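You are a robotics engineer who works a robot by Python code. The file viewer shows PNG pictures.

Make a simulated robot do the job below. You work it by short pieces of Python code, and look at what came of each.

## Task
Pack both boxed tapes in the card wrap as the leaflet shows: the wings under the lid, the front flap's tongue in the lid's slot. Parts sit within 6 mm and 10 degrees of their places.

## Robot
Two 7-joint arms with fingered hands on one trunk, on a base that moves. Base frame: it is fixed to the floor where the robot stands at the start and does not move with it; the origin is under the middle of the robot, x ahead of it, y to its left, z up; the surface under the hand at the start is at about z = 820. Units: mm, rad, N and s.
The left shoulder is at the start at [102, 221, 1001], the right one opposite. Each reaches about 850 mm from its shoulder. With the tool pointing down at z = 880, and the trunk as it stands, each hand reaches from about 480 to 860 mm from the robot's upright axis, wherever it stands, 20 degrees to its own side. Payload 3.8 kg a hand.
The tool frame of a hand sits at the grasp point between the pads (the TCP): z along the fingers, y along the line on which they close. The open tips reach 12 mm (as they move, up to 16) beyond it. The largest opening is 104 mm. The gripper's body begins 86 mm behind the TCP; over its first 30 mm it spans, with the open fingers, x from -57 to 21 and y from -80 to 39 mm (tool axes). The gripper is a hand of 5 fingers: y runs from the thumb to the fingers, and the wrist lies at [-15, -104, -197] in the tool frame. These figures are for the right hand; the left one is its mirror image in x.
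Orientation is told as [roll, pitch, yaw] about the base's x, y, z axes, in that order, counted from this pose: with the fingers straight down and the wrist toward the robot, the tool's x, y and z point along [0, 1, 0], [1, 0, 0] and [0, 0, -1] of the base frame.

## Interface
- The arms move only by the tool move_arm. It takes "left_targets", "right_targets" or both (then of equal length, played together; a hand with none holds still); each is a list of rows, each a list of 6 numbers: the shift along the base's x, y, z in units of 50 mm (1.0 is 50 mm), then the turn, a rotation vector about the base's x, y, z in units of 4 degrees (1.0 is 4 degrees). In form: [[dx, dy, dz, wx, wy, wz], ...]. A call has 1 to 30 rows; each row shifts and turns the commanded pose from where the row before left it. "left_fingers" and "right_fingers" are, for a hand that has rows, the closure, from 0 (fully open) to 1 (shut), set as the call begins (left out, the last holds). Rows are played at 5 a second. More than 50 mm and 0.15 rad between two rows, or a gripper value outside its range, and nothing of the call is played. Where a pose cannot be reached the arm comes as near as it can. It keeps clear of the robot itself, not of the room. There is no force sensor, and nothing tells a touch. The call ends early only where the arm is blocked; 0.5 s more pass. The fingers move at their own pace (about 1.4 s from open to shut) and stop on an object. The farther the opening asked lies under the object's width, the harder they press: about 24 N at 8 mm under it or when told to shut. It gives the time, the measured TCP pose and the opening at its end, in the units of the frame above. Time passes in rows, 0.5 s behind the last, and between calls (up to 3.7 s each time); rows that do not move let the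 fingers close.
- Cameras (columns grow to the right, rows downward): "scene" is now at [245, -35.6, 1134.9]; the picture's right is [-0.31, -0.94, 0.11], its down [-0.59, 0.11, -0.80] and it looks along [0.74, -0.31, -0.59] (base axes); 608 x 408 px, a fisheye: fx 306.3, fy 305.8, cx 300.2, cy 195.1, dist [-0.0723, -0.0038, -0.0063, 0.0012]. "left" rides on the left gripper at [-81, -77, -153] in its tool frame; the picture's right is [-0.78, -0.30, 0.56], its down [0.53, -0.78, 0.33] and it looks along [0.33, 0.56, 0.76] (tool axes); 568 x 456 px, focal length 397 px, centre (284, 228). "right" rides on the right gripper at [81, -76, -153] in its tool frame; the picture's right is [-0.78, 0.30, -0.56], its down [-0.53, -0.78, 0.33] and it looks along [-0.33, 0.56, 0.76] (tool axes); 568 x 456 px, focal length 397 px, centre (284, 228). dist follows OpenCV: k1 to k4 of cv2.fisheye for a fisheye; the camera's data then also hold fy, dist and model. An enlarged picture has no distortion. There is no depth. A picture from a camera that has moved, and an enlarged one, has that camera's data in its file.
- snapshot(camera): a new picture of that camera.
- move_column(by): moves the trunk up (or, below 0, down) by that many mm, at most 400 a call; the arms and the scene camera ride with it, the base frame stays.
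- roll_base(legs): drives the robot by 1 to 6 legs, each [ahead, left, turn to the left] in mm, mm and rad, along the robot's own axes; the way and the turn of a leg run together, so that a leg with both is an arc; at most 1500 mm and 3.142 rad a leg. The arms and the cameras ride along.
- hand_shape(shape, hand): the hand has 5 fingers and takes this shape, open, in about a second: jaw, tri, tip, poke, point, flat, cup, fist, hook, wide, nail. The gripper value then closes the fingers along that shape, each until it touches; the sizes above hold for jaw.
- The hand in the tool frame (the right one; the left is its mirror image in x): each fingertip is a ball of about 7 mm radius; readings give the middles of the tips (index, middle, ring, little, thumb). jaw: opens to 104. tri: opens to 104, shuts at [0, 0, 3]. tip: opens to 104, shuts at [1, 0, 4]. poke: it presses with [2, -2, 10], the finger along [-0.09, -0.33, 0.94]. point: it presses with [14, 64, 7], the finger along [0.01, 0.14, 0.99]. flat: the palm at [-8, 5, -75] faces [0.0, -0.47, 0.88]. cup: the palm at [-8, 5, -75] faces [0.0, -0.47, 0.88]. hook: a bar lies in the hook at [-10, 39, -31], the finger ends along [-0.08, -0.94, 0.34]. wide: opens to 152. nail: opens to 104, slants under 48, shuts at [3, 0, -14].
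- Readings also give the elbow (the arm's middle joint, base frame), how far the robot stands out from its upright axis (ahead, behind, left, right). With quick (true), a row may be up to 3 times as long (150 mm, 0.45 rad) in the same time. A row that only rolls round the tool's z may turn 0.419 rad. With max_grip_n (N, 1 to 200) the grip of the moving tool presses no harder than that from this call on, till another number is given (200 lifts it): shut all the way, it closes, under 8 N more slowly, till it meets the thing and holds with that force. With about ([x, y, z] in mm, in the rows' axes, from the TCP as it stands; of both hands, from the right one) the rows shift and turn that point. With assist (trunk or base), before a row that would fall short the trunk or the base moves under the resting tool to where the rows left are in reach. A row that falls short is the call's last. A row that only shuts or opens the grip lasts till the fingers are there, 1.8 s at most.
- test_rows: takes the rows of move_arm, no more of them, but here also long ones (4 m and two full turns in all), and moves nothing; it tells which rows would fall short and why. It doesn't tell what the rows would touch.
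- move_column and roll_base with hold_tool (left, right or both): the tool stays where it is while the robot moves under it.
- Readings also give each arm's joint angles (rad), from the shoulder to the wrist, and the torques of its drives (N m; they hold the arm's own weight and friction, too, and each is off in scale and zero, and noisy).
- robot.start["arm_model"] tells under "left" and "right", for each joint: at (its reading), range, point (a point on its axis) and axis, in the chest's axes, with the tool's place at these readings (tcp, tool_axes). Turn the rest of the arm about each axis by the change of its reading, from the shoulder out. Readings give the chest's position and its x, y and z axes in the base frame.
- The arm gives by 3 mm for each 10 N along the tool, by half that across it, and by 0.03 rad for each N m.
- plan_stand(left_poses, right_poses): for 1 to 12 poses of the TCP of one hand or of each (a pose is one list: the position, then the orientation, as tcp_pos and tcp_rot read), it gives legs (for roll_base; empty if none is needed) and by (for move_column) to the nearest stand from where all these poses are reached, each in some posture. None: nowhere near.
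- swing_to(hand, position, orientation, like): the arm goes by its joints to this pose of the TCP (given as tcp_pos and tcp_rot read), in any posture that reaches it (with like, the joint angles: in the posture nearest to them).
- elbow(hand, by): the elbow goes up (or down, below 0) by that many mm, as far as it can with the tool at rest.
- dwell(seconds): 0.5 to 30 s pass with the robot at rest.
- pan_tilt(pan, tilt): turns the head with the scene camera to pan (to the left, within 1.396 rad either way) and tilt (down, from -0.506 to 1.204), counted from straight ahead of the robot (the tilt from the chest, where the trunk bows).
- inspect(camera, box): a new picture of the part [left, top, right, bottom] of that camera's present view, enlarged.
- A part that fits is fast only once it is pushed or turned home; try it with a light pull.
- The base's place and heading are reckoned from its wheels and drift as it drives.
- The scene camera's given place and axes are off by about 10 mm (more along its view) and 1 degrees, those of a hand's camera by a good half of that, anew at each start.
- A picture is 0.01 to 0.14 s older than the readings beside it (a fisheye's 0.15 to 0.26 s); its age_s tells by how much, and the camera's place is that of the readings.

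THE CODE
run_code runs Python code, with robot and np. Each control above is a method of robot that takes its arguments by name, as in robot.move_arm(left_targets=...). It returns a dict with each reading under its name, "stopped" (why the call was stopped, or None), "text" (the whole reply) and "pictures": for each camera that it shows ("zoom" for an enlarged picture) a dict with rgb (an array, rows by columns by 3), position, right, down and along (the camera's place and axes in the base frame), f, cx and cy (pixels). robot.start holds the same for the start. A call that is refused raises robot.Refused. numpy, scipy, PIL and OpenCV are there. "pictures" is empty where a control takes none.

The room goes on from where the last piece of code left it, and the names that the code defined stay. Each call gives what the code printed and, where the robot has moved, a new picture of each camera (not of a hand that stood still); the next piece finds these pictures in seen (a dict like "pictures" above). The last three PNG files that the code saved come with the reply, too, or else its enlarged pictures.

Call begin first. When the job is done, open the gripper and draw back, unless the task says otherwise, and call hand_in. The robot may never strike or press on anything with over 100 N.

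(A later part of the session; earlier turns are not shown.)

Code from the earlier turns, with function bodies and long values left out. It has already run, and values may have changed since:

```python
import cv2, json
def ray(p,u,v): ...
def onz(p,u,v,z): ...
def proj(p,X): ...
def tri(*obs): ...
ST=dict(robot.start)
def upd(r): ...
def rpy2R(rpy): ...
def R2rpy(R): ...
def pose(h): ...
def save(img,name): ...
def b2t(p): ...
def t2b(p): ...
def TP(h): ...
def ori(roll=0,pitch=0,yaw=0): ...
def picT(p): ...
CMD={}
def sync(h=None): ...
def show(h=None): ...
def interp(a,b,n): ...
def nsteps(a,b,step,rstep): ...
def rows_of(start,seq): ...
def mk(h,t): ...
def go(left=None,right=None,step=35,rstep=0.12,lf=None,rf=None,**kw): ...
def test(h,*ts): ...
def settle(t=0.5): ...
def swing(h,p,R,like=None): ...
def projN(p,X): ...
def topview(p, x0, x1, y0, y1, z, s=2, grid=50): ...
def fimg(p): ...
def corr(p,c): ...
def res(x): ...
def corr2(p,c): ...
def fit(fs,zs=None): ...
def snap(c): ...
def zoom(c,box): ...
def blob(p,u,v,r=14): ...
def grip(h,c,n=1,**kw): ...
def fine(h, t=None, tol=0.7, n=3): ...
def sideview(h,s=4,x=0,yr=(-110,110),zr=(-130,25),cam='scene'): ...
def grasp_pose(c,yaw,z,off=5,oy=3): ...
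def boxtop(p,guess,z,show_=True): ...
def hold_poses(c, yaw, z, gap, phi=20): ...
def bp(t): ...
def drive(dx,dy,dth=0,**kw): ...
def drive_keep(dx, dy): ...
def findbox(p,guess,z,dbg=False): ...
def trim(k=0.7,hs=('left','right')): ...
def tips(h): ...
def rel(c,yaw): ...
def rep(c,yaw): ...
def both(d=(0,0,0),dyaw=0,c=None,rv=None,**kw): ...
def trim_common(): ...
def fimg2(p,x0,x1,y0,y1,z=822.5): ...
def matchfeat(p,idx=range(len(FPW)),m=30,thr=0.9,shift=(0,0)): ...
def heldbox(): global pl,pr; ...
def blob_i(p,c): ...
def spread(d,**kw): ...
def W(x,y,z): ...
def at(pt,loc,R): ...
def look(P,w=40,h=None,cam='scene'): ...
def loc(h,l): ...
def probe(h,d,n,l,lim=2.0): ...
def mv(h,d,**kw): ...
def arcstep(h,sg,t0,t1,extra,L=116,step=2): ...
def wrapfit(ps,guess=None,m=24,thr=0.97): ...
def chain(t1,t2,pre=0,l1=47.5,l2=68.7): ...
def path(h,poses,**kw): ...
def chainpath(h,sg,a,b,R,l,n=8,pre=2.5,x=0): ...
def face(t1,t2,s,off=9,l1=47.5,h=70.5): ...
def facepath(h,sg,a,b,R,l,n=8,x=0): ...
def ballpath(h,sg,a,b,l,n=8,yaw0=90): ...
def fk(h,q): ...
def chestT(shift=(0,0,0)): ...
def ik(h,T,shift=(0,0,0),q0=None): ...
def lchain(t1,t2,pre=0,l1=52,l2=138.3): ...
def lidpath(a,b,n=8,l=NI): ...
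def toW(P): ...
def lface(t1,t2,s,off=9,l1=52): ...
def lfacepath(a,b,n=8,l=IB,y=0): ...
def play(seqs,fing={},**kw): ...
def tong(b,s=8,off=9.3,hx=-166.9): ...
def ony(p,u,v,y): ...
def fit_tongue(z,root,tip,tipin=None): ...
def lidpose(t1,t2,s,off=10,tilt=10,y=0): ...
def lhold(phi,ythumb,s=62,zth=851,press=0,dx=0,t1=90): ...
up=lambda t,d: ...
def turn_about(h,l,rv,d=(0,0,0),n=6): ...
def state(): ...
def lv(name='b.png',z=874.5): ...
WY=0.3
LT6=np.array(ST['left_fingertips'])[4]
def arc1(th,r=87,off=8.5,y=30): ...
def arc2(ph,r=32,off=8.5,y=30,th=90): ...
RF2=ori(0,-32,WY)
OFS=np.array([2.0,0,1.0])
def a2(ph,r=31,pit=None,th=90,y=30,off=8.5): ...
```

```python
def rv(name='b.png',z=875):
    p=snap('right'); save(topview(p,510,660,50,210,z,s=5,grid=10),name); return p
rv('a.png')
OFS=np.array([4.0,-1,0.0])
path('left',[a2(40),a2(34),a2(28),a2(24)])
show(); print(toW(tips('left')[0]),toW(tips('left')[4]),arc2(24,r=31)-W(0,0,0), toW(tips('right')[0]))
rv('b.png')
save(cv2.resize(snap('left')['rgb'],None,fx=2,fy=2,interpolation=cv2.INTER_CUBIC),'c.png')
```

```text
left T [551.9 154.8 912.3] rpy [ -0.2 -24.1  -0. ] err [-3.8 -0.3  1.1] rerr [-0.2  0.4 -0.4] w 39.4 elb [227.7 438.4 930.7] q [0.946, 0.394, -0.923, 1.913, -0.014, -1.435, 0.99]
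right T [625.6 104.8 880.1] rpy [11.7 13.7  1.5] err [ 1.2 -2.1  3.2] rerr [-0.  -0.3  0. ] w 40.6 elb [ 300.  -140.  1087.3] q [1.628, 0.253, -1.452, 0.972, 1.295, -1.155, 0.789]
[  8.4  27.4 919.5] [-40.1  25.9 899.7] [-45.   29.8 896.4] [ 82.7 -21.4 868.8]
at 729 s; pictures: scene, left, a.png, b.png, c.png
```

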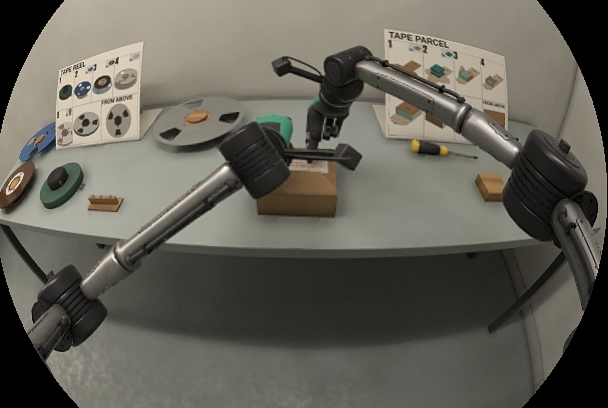

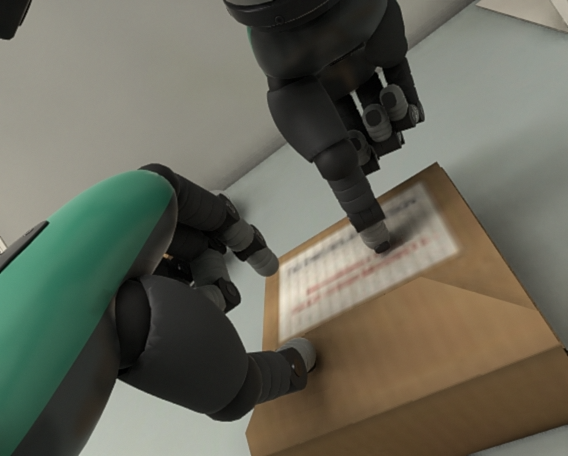

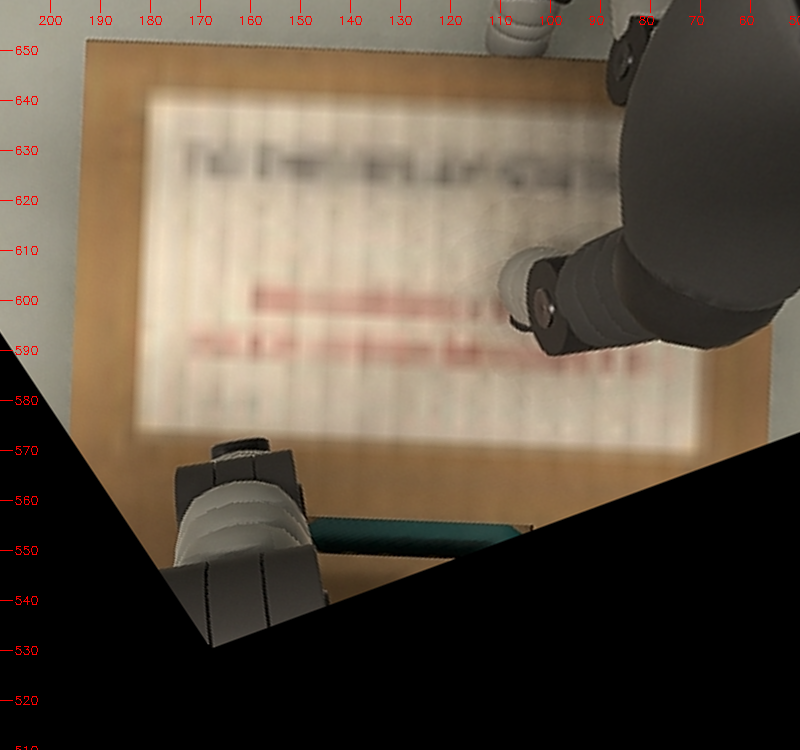

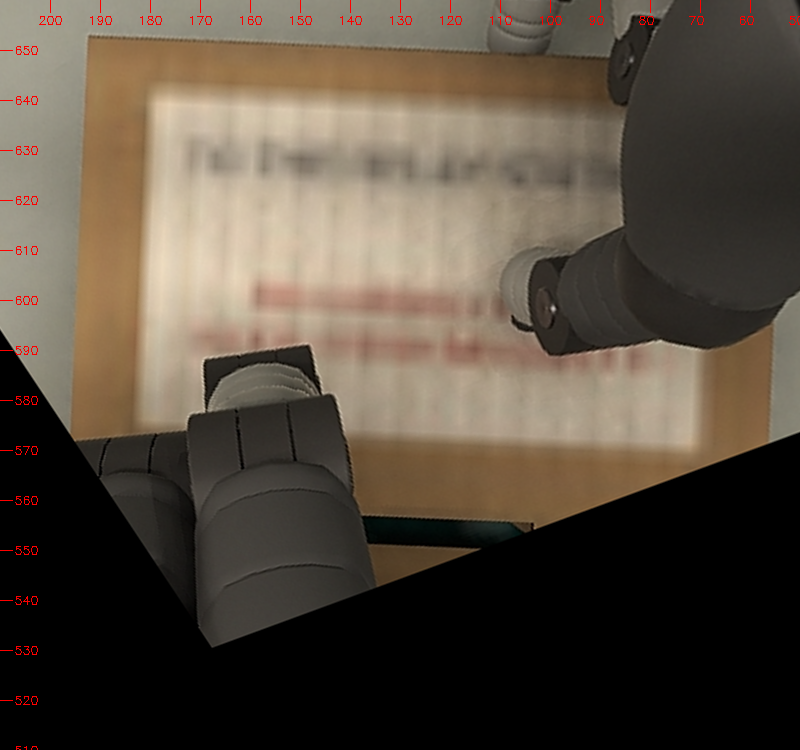

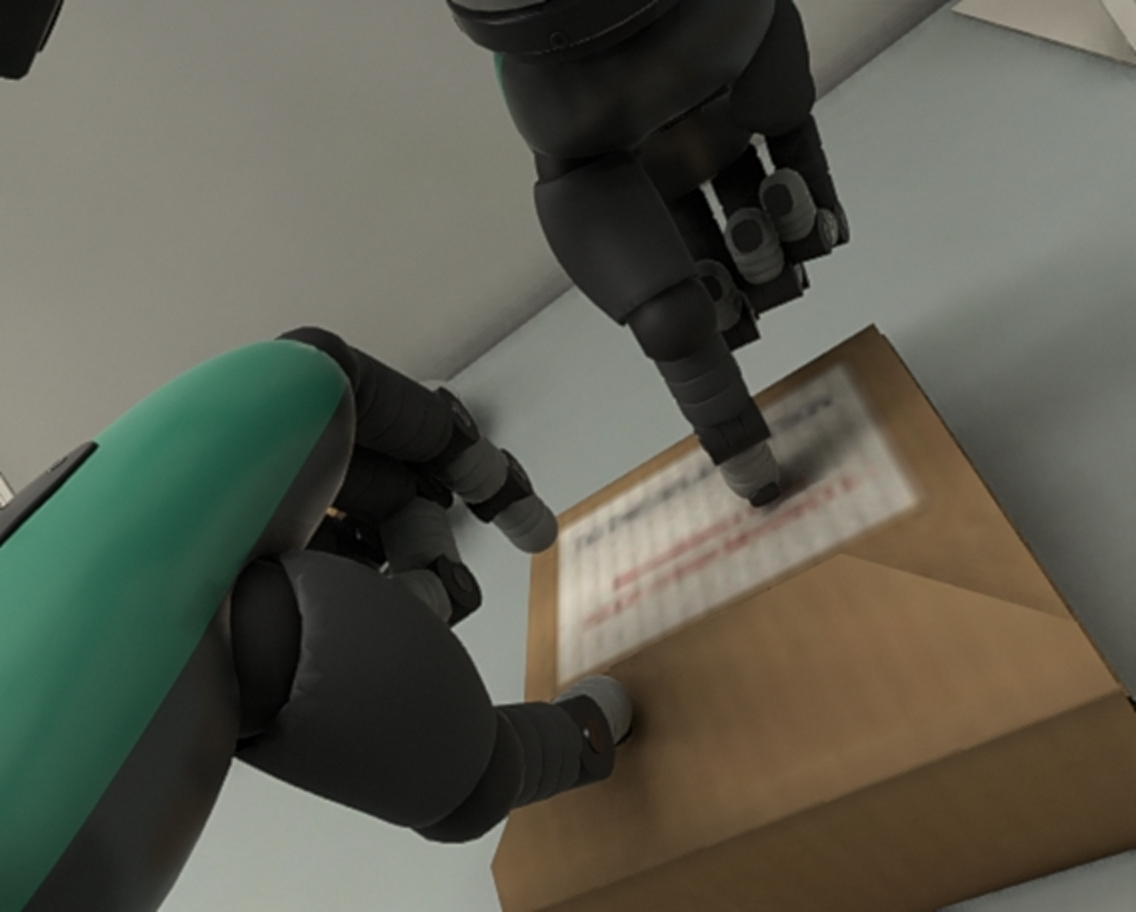

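```python
z=zoom('right',[100,380,200,456]); save(z['rgb'],'a.png')
save(topview(z,535,570,95,145,875,s=16,grid=5),'b.png'); print(z['position'])
z2=look(np.array([505,56,850]),w=14); save(z2['rgb'],'c.png')
```

```text
[ 591.8  141.8 1059.6]
at 729 s; pictures: a.png, b.png, c.png
```

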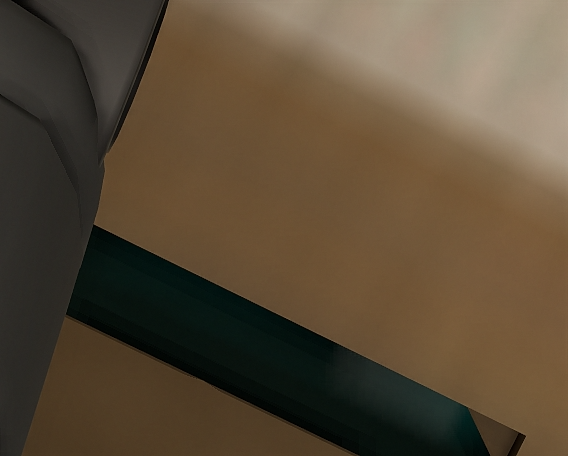

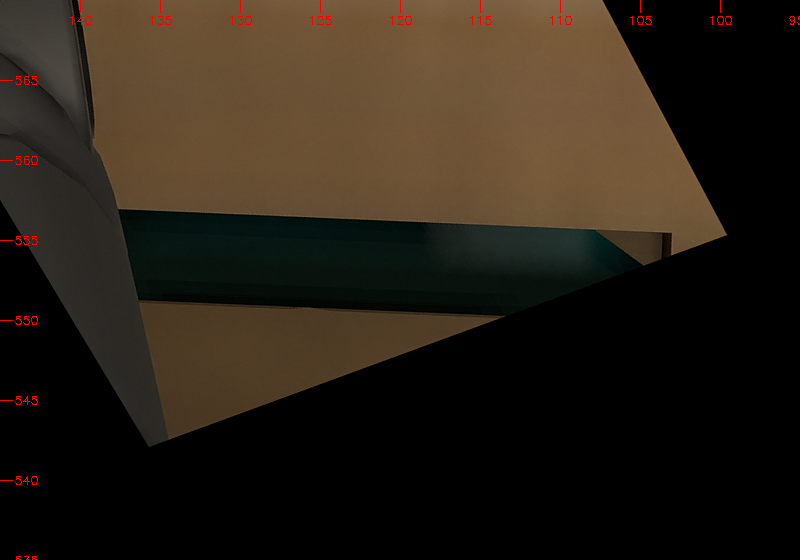

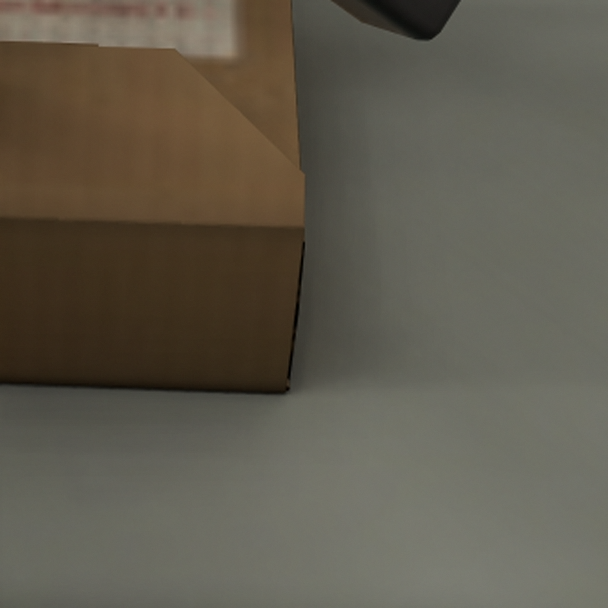

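```python
for i in range(3):
    mv('left',(1.0,0,-3))
    print(tips('left')[4],np.array(ST['left_fingertips'])[4],TP('left')[0]-CMD['left'][0],np.array(ST['left_joint torques']))
z=zoom('right',[100,380,200,456]); save(topview(z,535,570,95,145,875,s=16,grid=5),'b.png')
save(cv2.resize(snap('left')['rgb'],None,fx=2,fy=2,interpolation=cv2.INTER_CUBIC),'c.png')
```

```text
[534.  152.5 899.1] [ -2.6 -24.4   2.9] [-1.6  0.1  3.6] [15.8  1.3  2.7  3.2 -0.6  0.6  0.1]
[533.4 153.7 896.2] [ -1.5 -25.9   2.6] [-1.7  0.2  4.1] [14.2  1.   2.5  3.2 -0.2 -0.2 -0.2]
[532.1 154.8 893.2] [ -0.2 -28.3   2. ] [-1.6  0.1  4.5] [14.   1.1  2.1  2.8 -0.2 -0.3 -0.2]
at 731 s; pictures: scene, left, b.png, c.png
```

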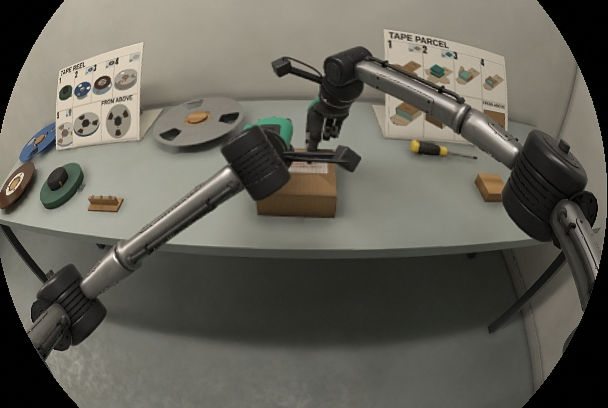

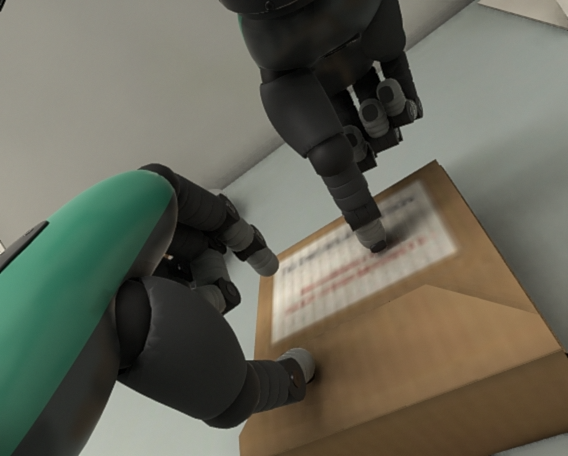

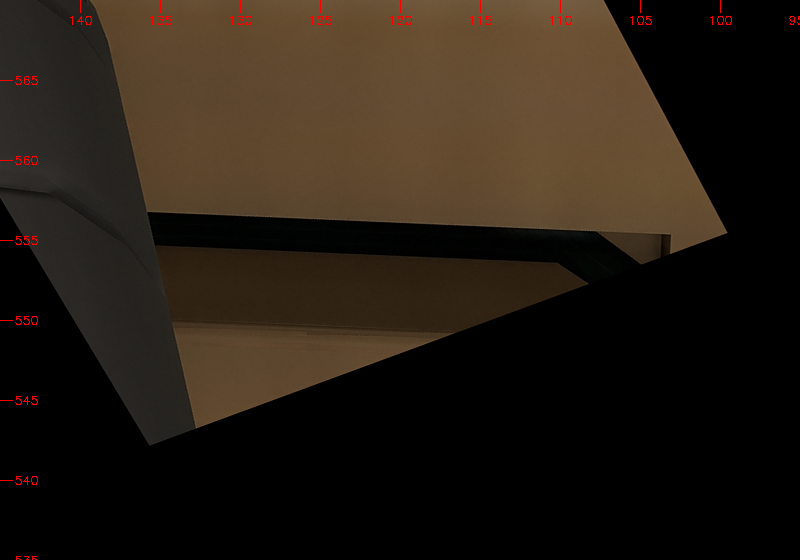

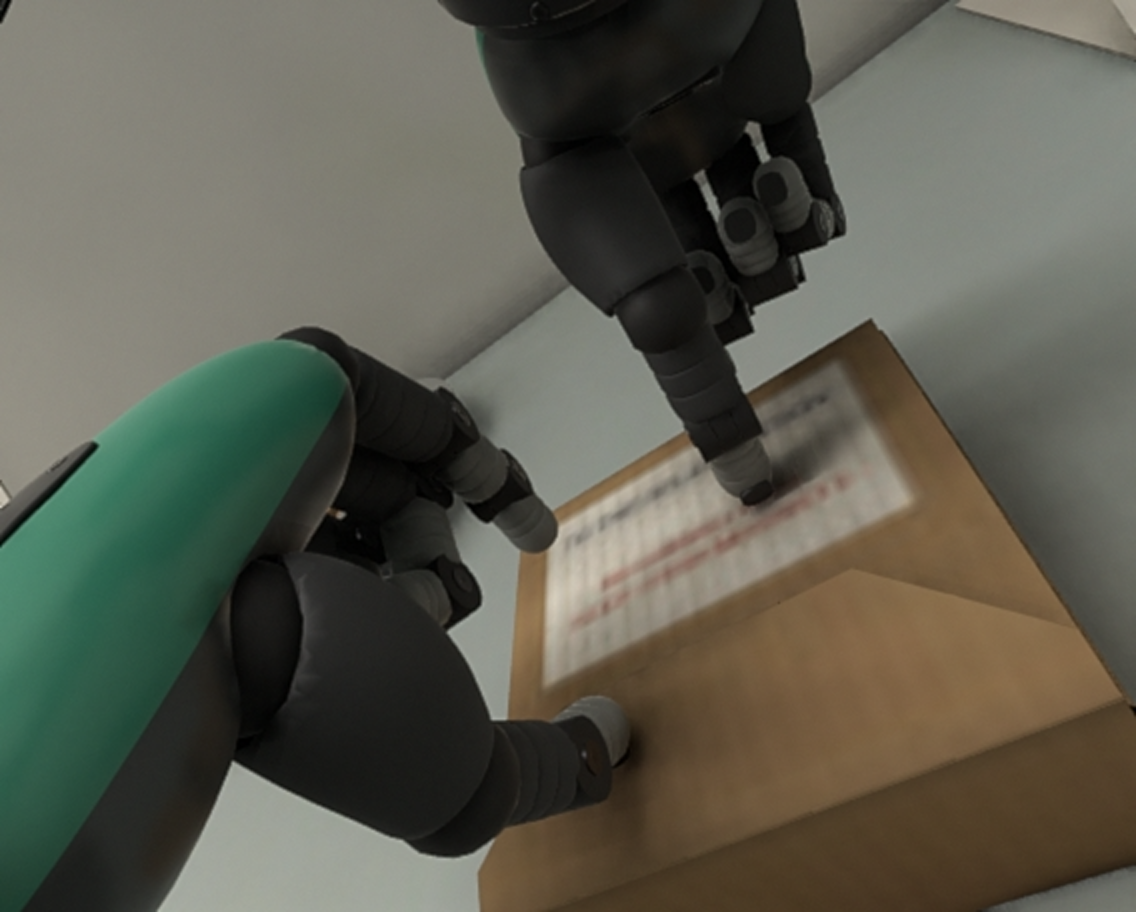

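```python
for i in range(3):
    mv('left',(0.8,0,-2.5))
    print(tips('left')[4],np.array(ST['left_fingertips'])[4],TP('left')[0]-CMD['left'][0],np.array(ST['left_joint torques']))
z=zoom('right',[100,380,200,456]); save(topview(z,535,570,95,145,875,s=16,grid=5),'b.png')
save(cv2.resize(snap('left')['rgb'],None,fx=2,fy=2,interpolation=cv2.INTER_CUBIC),'c.png')
```

```text
[532.9 154.8 890. ] [ -0.3 -29.2   2.5] [-1.   0.2  4.7] [14.   1.6  2.1  3.6 -0.1 -0.5 -0.2]
[532.6 154.8 889.7] [ -0.3 -29.2   2.5] [-2.1  0.2  6.9] [10.8  1.7  1.6  1.1  0.3 -0.6 -0.3]
[531.9 154.2 888.4] [ -0.3 -29.2   2.5] [-3.6 -0.4  8. ] [ 9.5  2.2  0.7  0.   0.4 -0.7 -0.2]
at 733 s; pictures: scene, left, b.png, c.png
```

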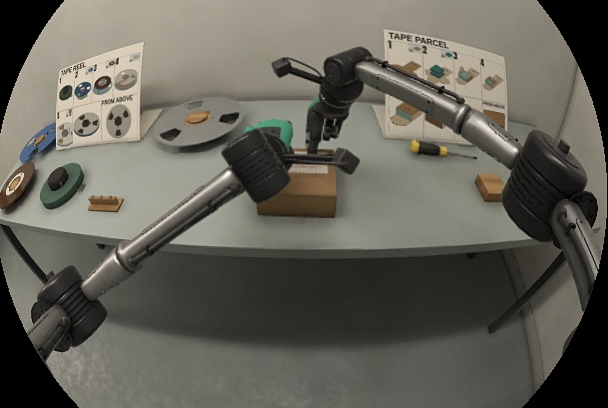

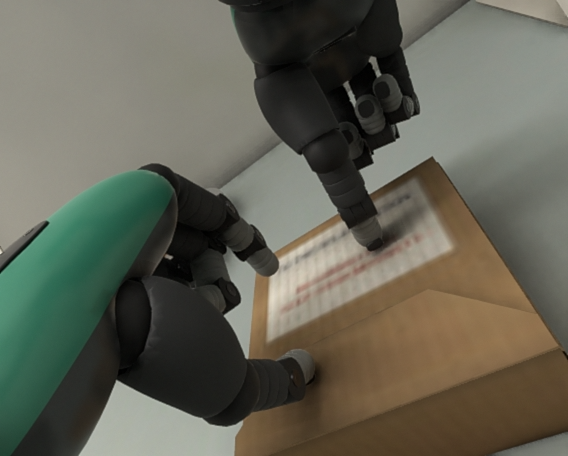

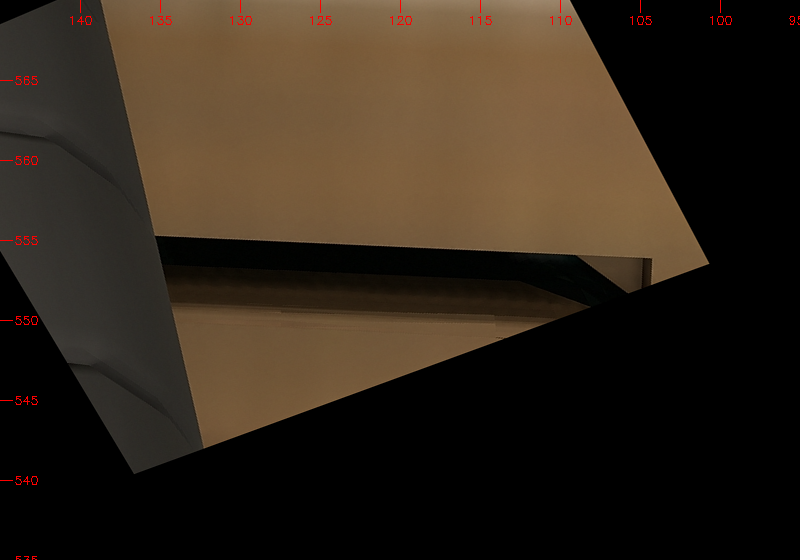

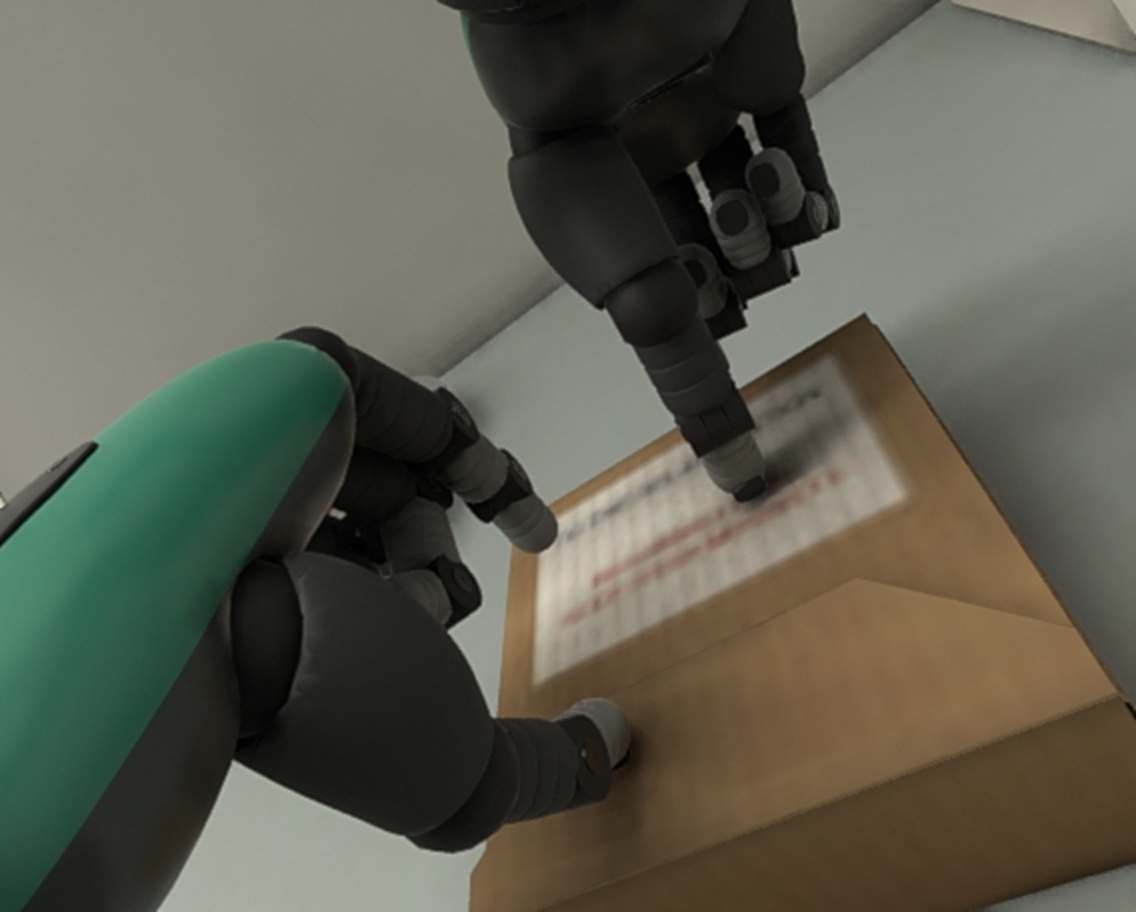

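```python
z=zoom('left',[400,250,568,400]); save(z['rgb'],'a.png')
z2=look(np.array([520,70,872]),w=20); save(z2['rgb'],'b.png')
p=snap('left'); save(topview(p,490,600,40,190,877.5,s=6,grid=10),'c.png'); print(p['position'])
```

```text
[ 425.    67.3 1014.6]
at 733 s; pictures: a.png, b.png, c.png
```

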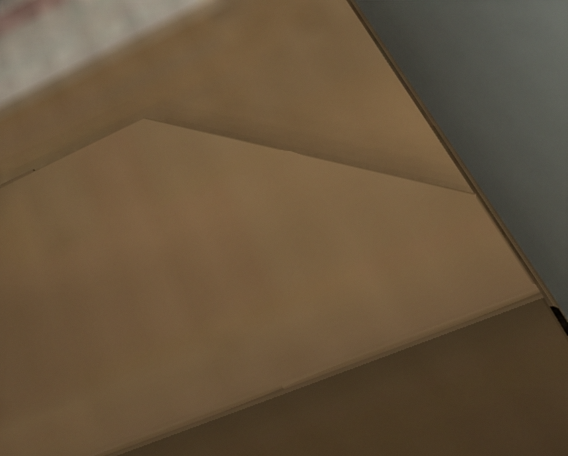

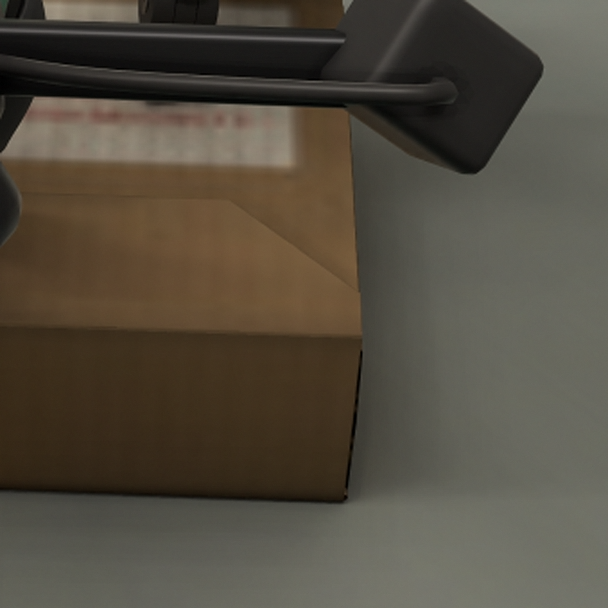

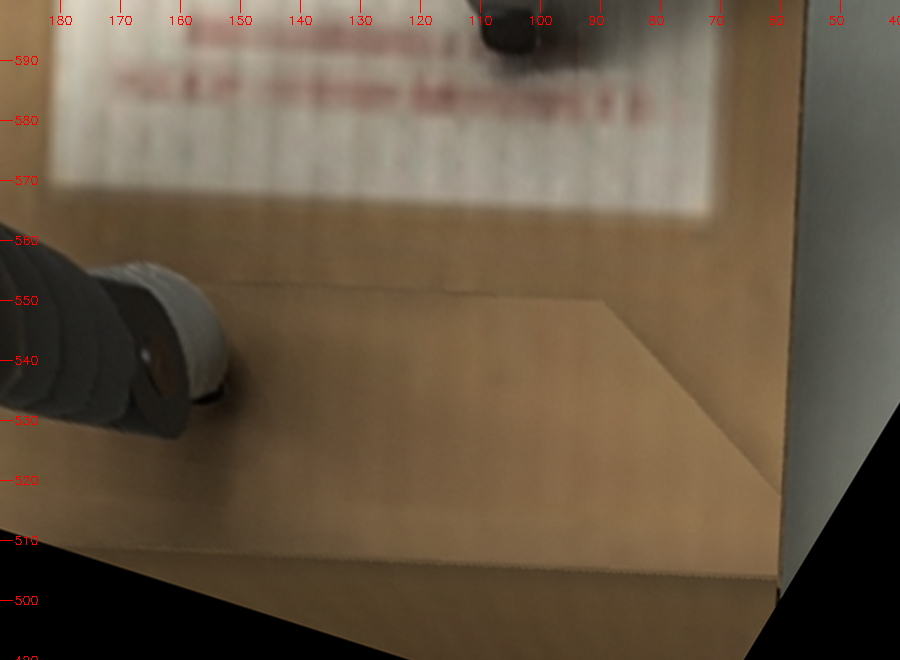

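```python
def flapend():
    z=zoom('right',[100,380,200,456]); return topview(z,540,562,100,140,875,s=10,grid=5)
ims=[flapend()]
settle(1.0)
for i in range(5):
    mv('left',(-0.6,0,2.5))
    print(tips('left')[4],np.array(ST['left_fingertips'])[4],TP('left')[0]-CMD['left'][0],np.array(ST['left_joint torques']))
    ims.append(flapend())
save(np.vstack([np.hstack(ims[:3]),np.hstack(ims[3:])])*1.5,'b.png')
p=snap('left'); save(topview(p,490,600,40,190,877.5,s=6,grid=10),'c.png'); print(p['position'])
```

```text
[531.8 154.8 888.9] [ -0.3 -29.2   2.5] [-3.   0.2  6. ] [12.   1.3  1.6  2.8  0.1 -0.2 -0.1]
[531.9 154.8 888.8] [  0.  -29.4   2.9] [-2.4 -0.1  3.9] [14.6  0.5  1.8  4.2 -0.1  0.1 -0. ]
[531.5 154.2 889.1] [ -0.6 -31.2   3.4] [-0.8 -0.1  2.9] [15.8  0.8  2.6  4.6 -0.5  0.3 -0.1]
[529.7 155.  889.3] [ -0.6 -31.2   3.4] [-1.9  0.7  0.5] [17.   1.1  3.4  5.7 -0.6  0.5 -0.1]
[529.5 157.5 890.1] [  0.8 -30.5   3.7] [-2.3  1.7 -1.2] [18.3  0.2  3.7  6.2 -0.8  1.1  0.1]
[ 421.5   69.  1017.9]
at 737 s; pictures: scene, left, b.png, c.png
```

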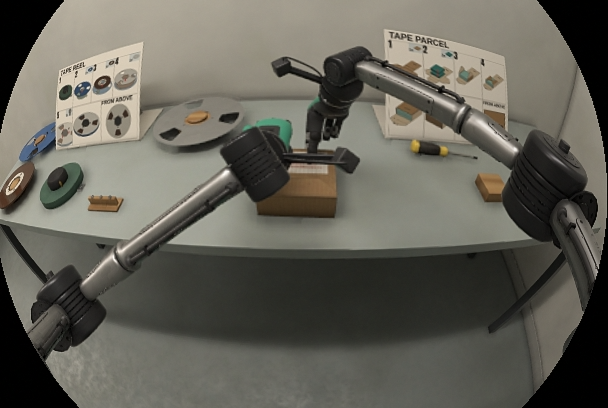

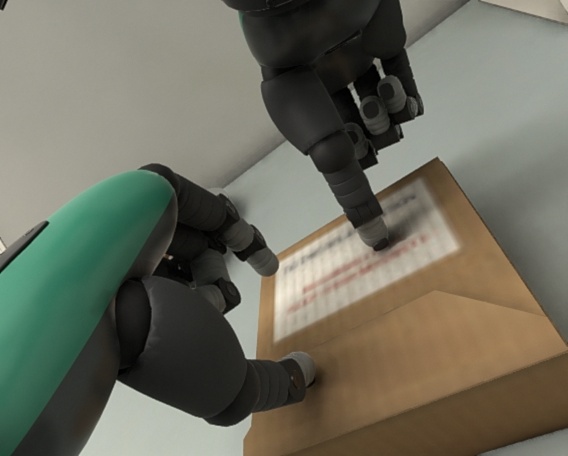

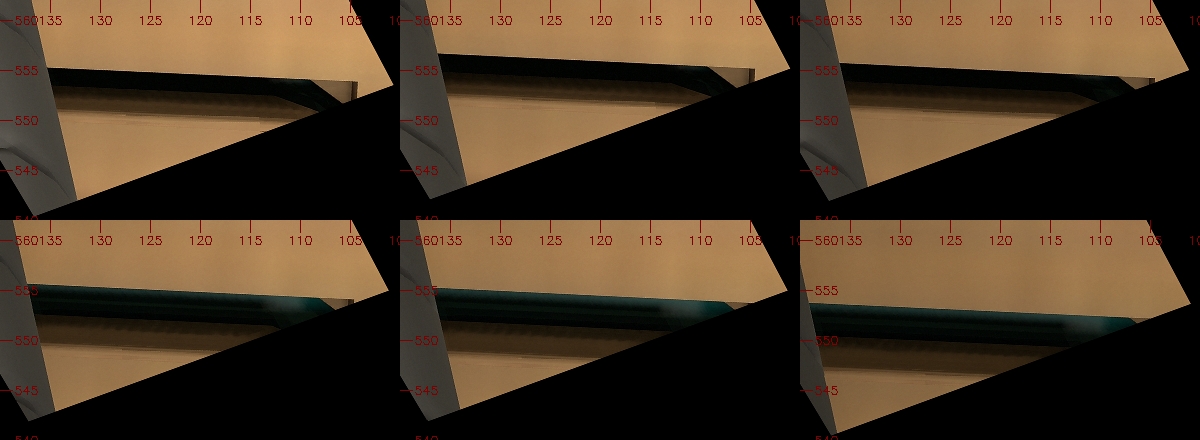

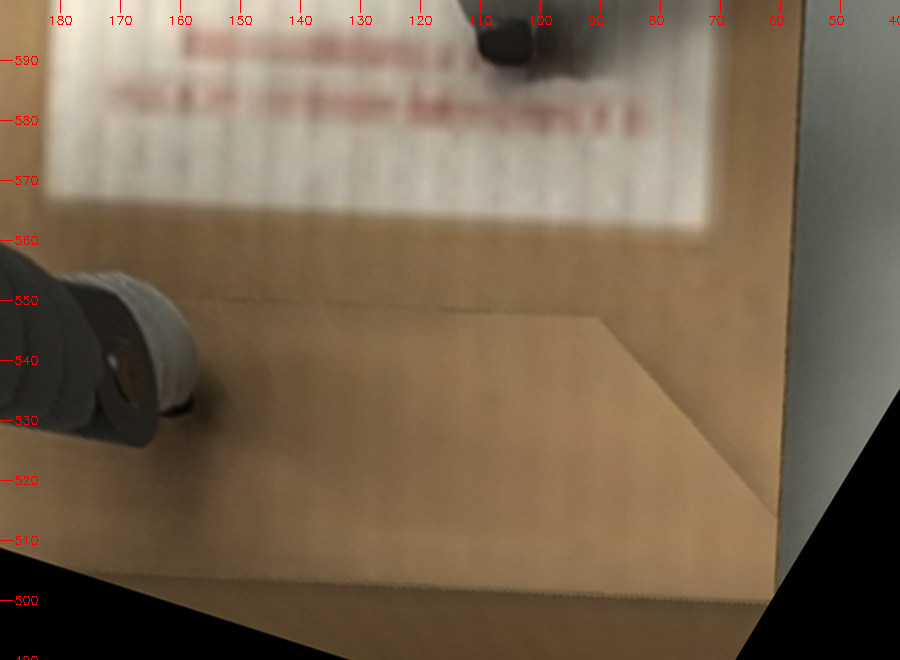

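```python
ims=[flapend()]; tv=[]
for i in range(2):
    mv('left',(-0.3,0,2.0))
    print(tips('left')[4],np.array(ST['left_fingertips'])[4],TP('left')[0]-CMD['left'][0],np.array(ST['left_joint torques']))
    ims.append(flapend())
save(np.hstack(ims)*1.5,'b.png')
p=snap('left'); save(topview(p,490,600,40,190,877.5,s=6,grid=10),'c.png'); print(p['position'])
z=zoom('left',[250,310,370,410]); save(z['rgb'],'a.png')
```

```text
[530.1 155.7 894.2] [  0.  -28.4   2.5] [-2.8  0.7 -1. ] [19.8  0.9  3.5  6.7 -0.7  0.8  0.1]
[529.8 155.7 897. ] [  0.  -28.4   2.5] [-2.8  0.7 -0.2] [19.3  0.2  3.8  5.8 -0.7  0.8  0. ]
[ 422.6   66.8 1022.4]
at 738 s; pictures: scene, left, b.png, c.png, a.png
```

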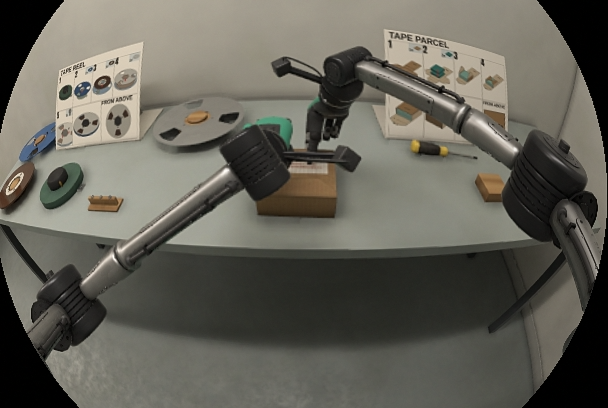

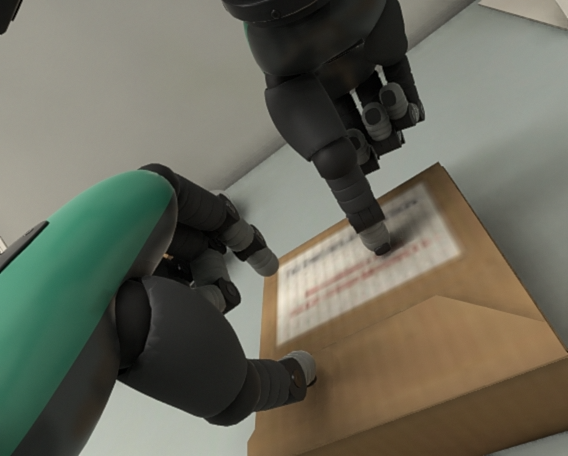

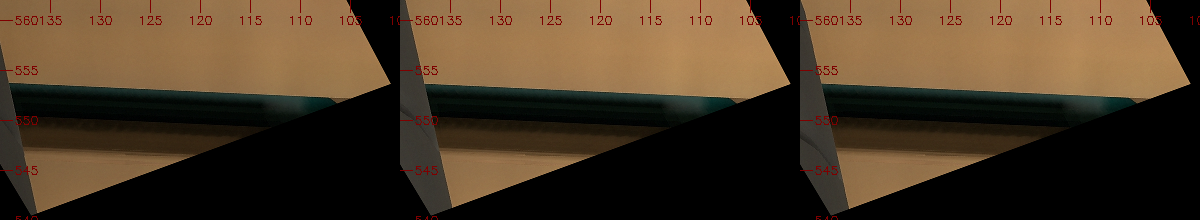

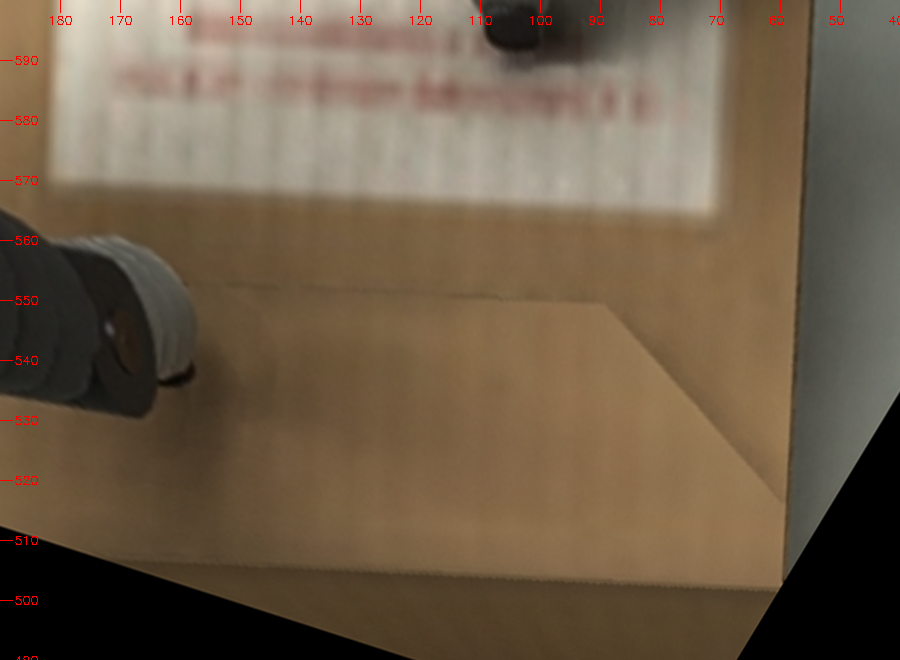

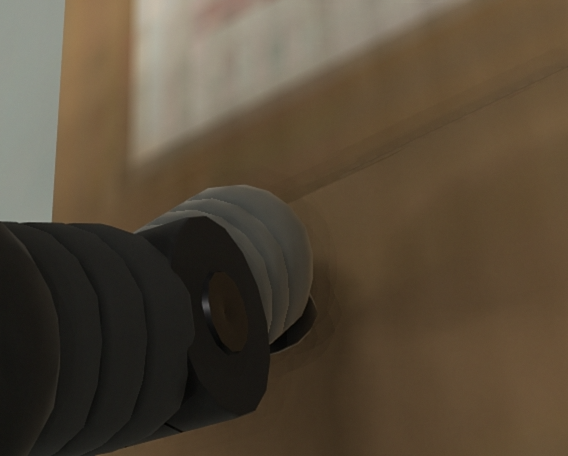

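```python
mv('left',(-10,10,18),step=10)
A=((520,230,935),ori(0,-28,-35))
B=((575,270,900),ori(0,-42,-100))
print(test('left',A,B))
go(left=A); go(left=B)
show()
p=snap('left'); print(p['position'],p['along'])
save(cv2.resize(p['rgb'],None,fx=2,fy=2,interpolation=cv2.INTER_CUBIC),'c.png')
```

```text
left hand would fall short: row 5 (row 5: the arm is stretched; short by 4.0 mm and 0.052 rad; the last pose is in reach with the trunk moved by -100.0 mm; with assist the robot looks for a place from which the rows are in reach)
left fingertips at the last pose, as now bent (base frame): [[751.0, 262.0, 915.0], [787.0, 308.0, 932.0], [805.0, 307.0, 935.0], [818.0, 305.0, 939.0], [772.0, 299.0, 878.0]]
left T [569.5 268.1 902.8] rpy [  0.  -41.6 -97.7] err [-5.5 -1.9  2.8] rerr [ 0.4 -0.1  2.3] w 42.0 elb [ 298.2  408.9 1054.5] q [1.442, 0.276, -0.752, 0.173, 2.128, -1.805, -1.799]
right T [625.6 105.2 879.6] rpy [11.7 13.9  1.7] err [ 1.2 -1.7  2.7] rerr [-0.  -0.1  0.2] w 40.4 elb [ 301.2 -141.9 1092.3] q [1.625, 0.251, -1.452, 0.97, 1.299, -1.155, 0.785]
[503.3 438.4 968.7] [ 0.2 -1.  -0.2]
at 743 s; pictures: scene, left, c.png
```

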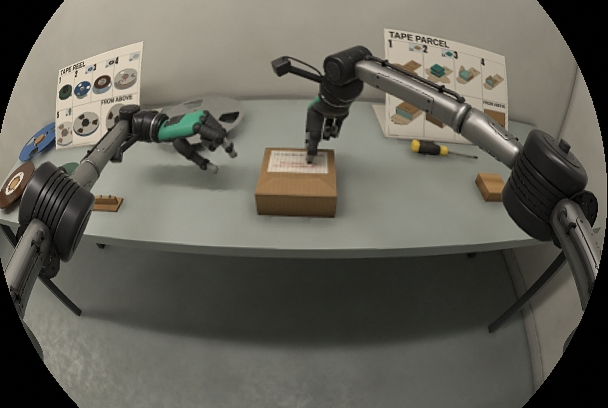

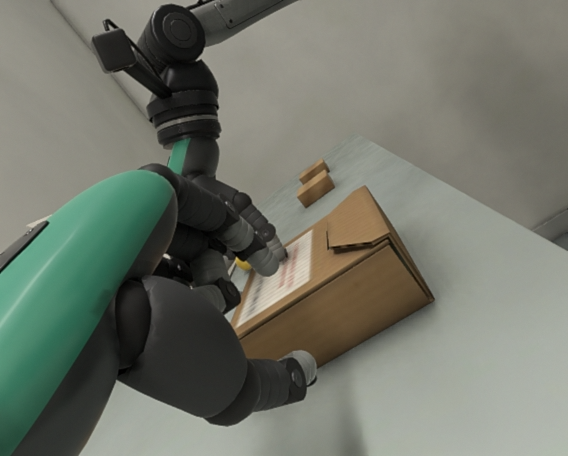

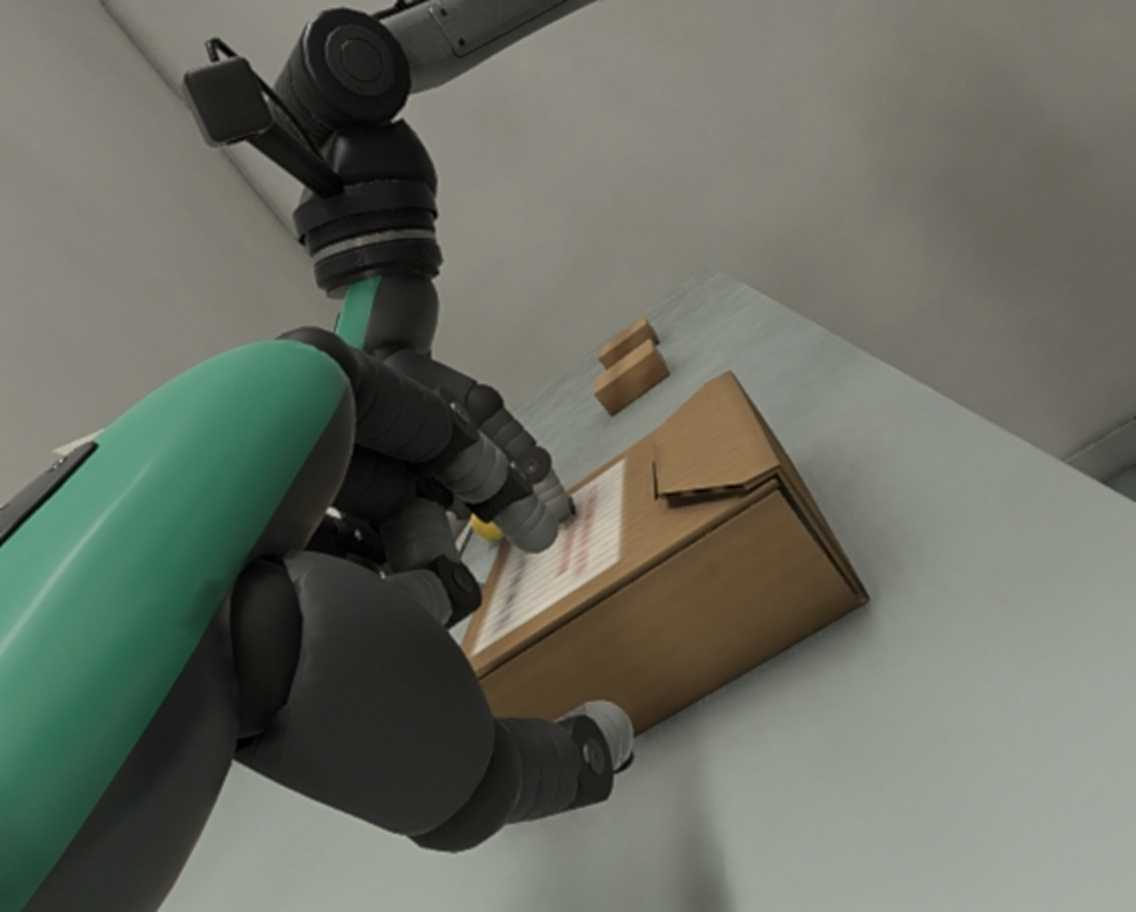

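```python
sync('left')
def sideview(p,x0,x1,z0,z1,y,s=6,grid=10):
    u,v=np.meshgrid(np.arange(int((x1-x0)*s)),np.arange(int((z1-z0)*s)))
    P=np.stack([x1-u/s,np.full(u.shape,y),z1-v/s],-1)
    uv=projN(p,P).astype(np.float32)
    im=cv2.remap(p['rgb'],uv[...,0],uv[...,1],cv2.INTER_CUBIC).copy()
    for x in range(int(np.ceil(x0/grid))*grid,int(x1),grid):
        cv2.line(im,(int((x1-x)*s),0),(int((x1-x)*s),12),(255,0,0),1); cv2.putText(im,str(x),(int((x1-x)*s)-12,24),0,0.4,(255,0,0),1)
    for z in range(int(np.ceil(z0/grid))*grid,int(z1),grid):
        cv2.line(im,(0,int((z1-z)*s)),(12,int((z1-z)*s)),(255,0,0),1); cv2.putText(im,str(z),(14,int((z1-z)*s)+4),0,0.4,(255,0,0),1)
    return im
z=zoom('left',[310,200,410,280]); save(z['rgb'],'a.png')
z2=zoom('left',[290,190,450,330]); save(sideview(z2,480,580,810,910,199,s=8),'b.png')
```

```text
at 743 s; pictures: a.png, b.png
```

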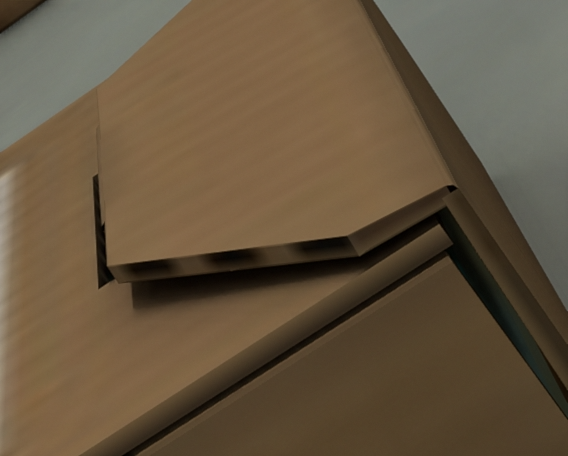

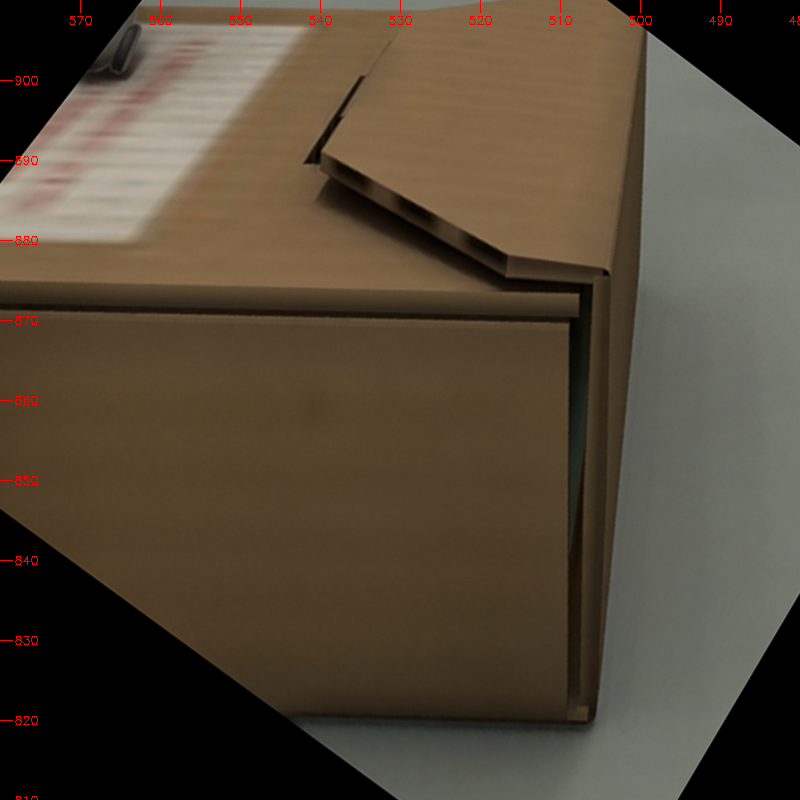

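```python
zs=look(np.array([560,126,860]),w=50); save(zs['rgb'],'a.png')
p=snap('right'); save(topview(p,510,660,50,210,875,s=5,grid=10),'b.png')
z=zoom('right',[60,380,210,456]); save(topview(z,535,565,95,160,875,s=14,grid=5)*1.3,'c.png')
```

```text
at 743 s; pictures: a.png, b.png, c.png
```

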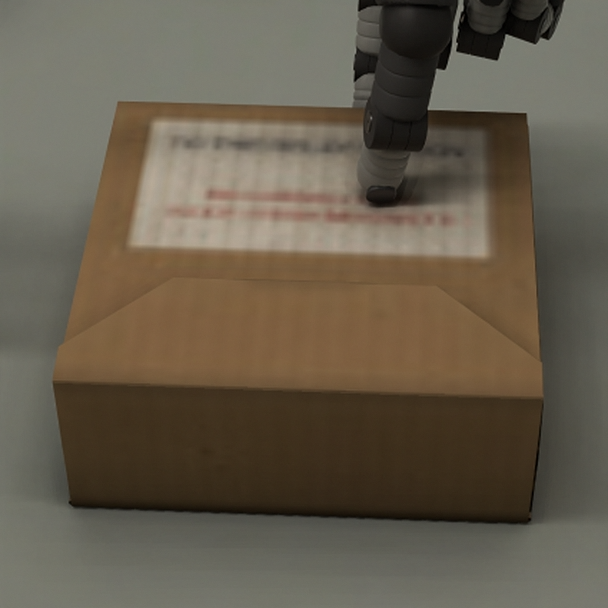

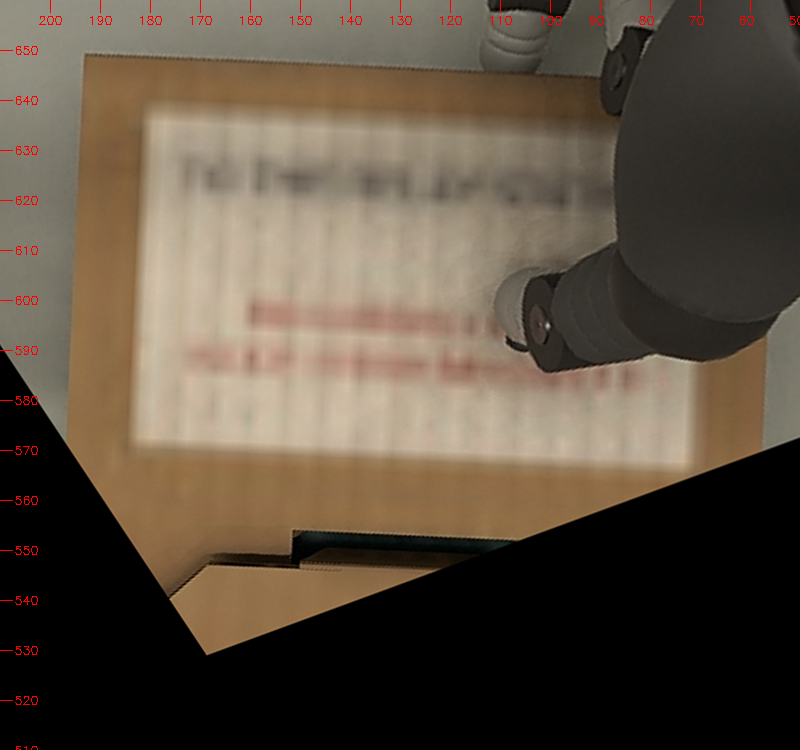

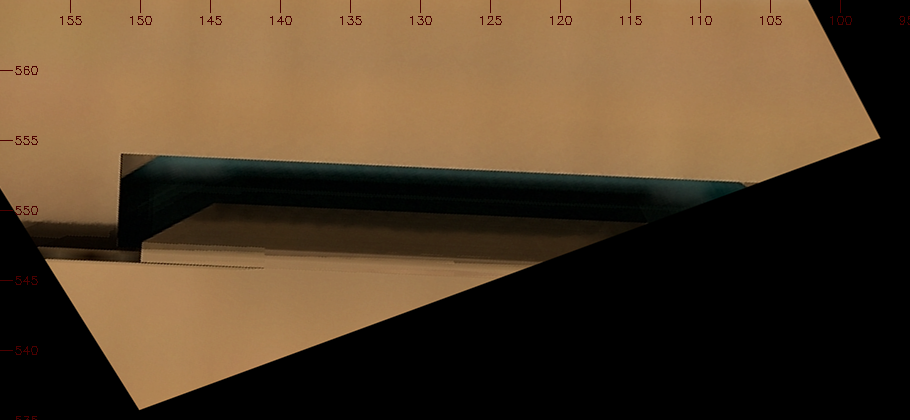

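```python
RK=ori(0,-20,-95)
go(left=((545,235,925),RK))
upd(robot.hand_shape(shape='poke',hand='left')); 
print(np.array(ST['left_fingertips']))
PK=np.array(ST['left_fingertips'])[0]
print(test('left',at((540,134,905),PK,RK),at((540,134,878),PK,RK)))
go(left=at((539,136,908),PK,RK),step=20)
show(); print(tips('left'))
save(cv2.resize(snap('left')['rgb'],None,fx=2,fy=2,interpolation=cv2.INTER_CUBIC),'c.png')
p=snap('right'); save(topview(p,510,660,50,210,875,s=5,grid=10),'b.png')
```

```text
[[ -2.3  -0.7   2.6]
 [  9.3  -3.8 -42.7]
 [ 25.2  -7.  -50.5]
 [ 37.5  -8.4 -57. ]
 [-14.8   1.7 -37.2]]
every row is in reach
left fingertips at the last pose, as now bent (base frame): [[687.0, 164.0, 876.0], [705.0, 176.0, 919.0], [722.0, 175.0, 925.0], [736.0, 174.0, 929.0], [680.0, 180.0, 915.0]]
left T [542.4 137.  907.3] rpy [ -0.2 -19.7 -94.8] err [ 1.1  1.  -3.4] rerr [0.3 0.1 0.2] w 0.1 elb [ 278.1  439.5 1010.2] q [1.272, 0.398, -0.894, 1.112, 1.861, -1.333, -1.159]
right T [625.4 105.5 879.6] rpy [11.7 13.9  1.7] err [ 1.  -1.4  2.7] rerr [-0.  -0.1  0.2] w 40.5 elb [ 299.3 -140.9 1089.4] q [1.623, 0.25, -1.452, 0.967, 1.299, -1.154, 0.784]
[[539.4 135.6 904.6]
 [552.7 156.  949.6]
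 [569.7 159.7 956.3]
 [581.7 162.6 961.9]
 [538.1 154.3 945.1]]
at 748 s; pictures: scene, left, c.png, b.png
```

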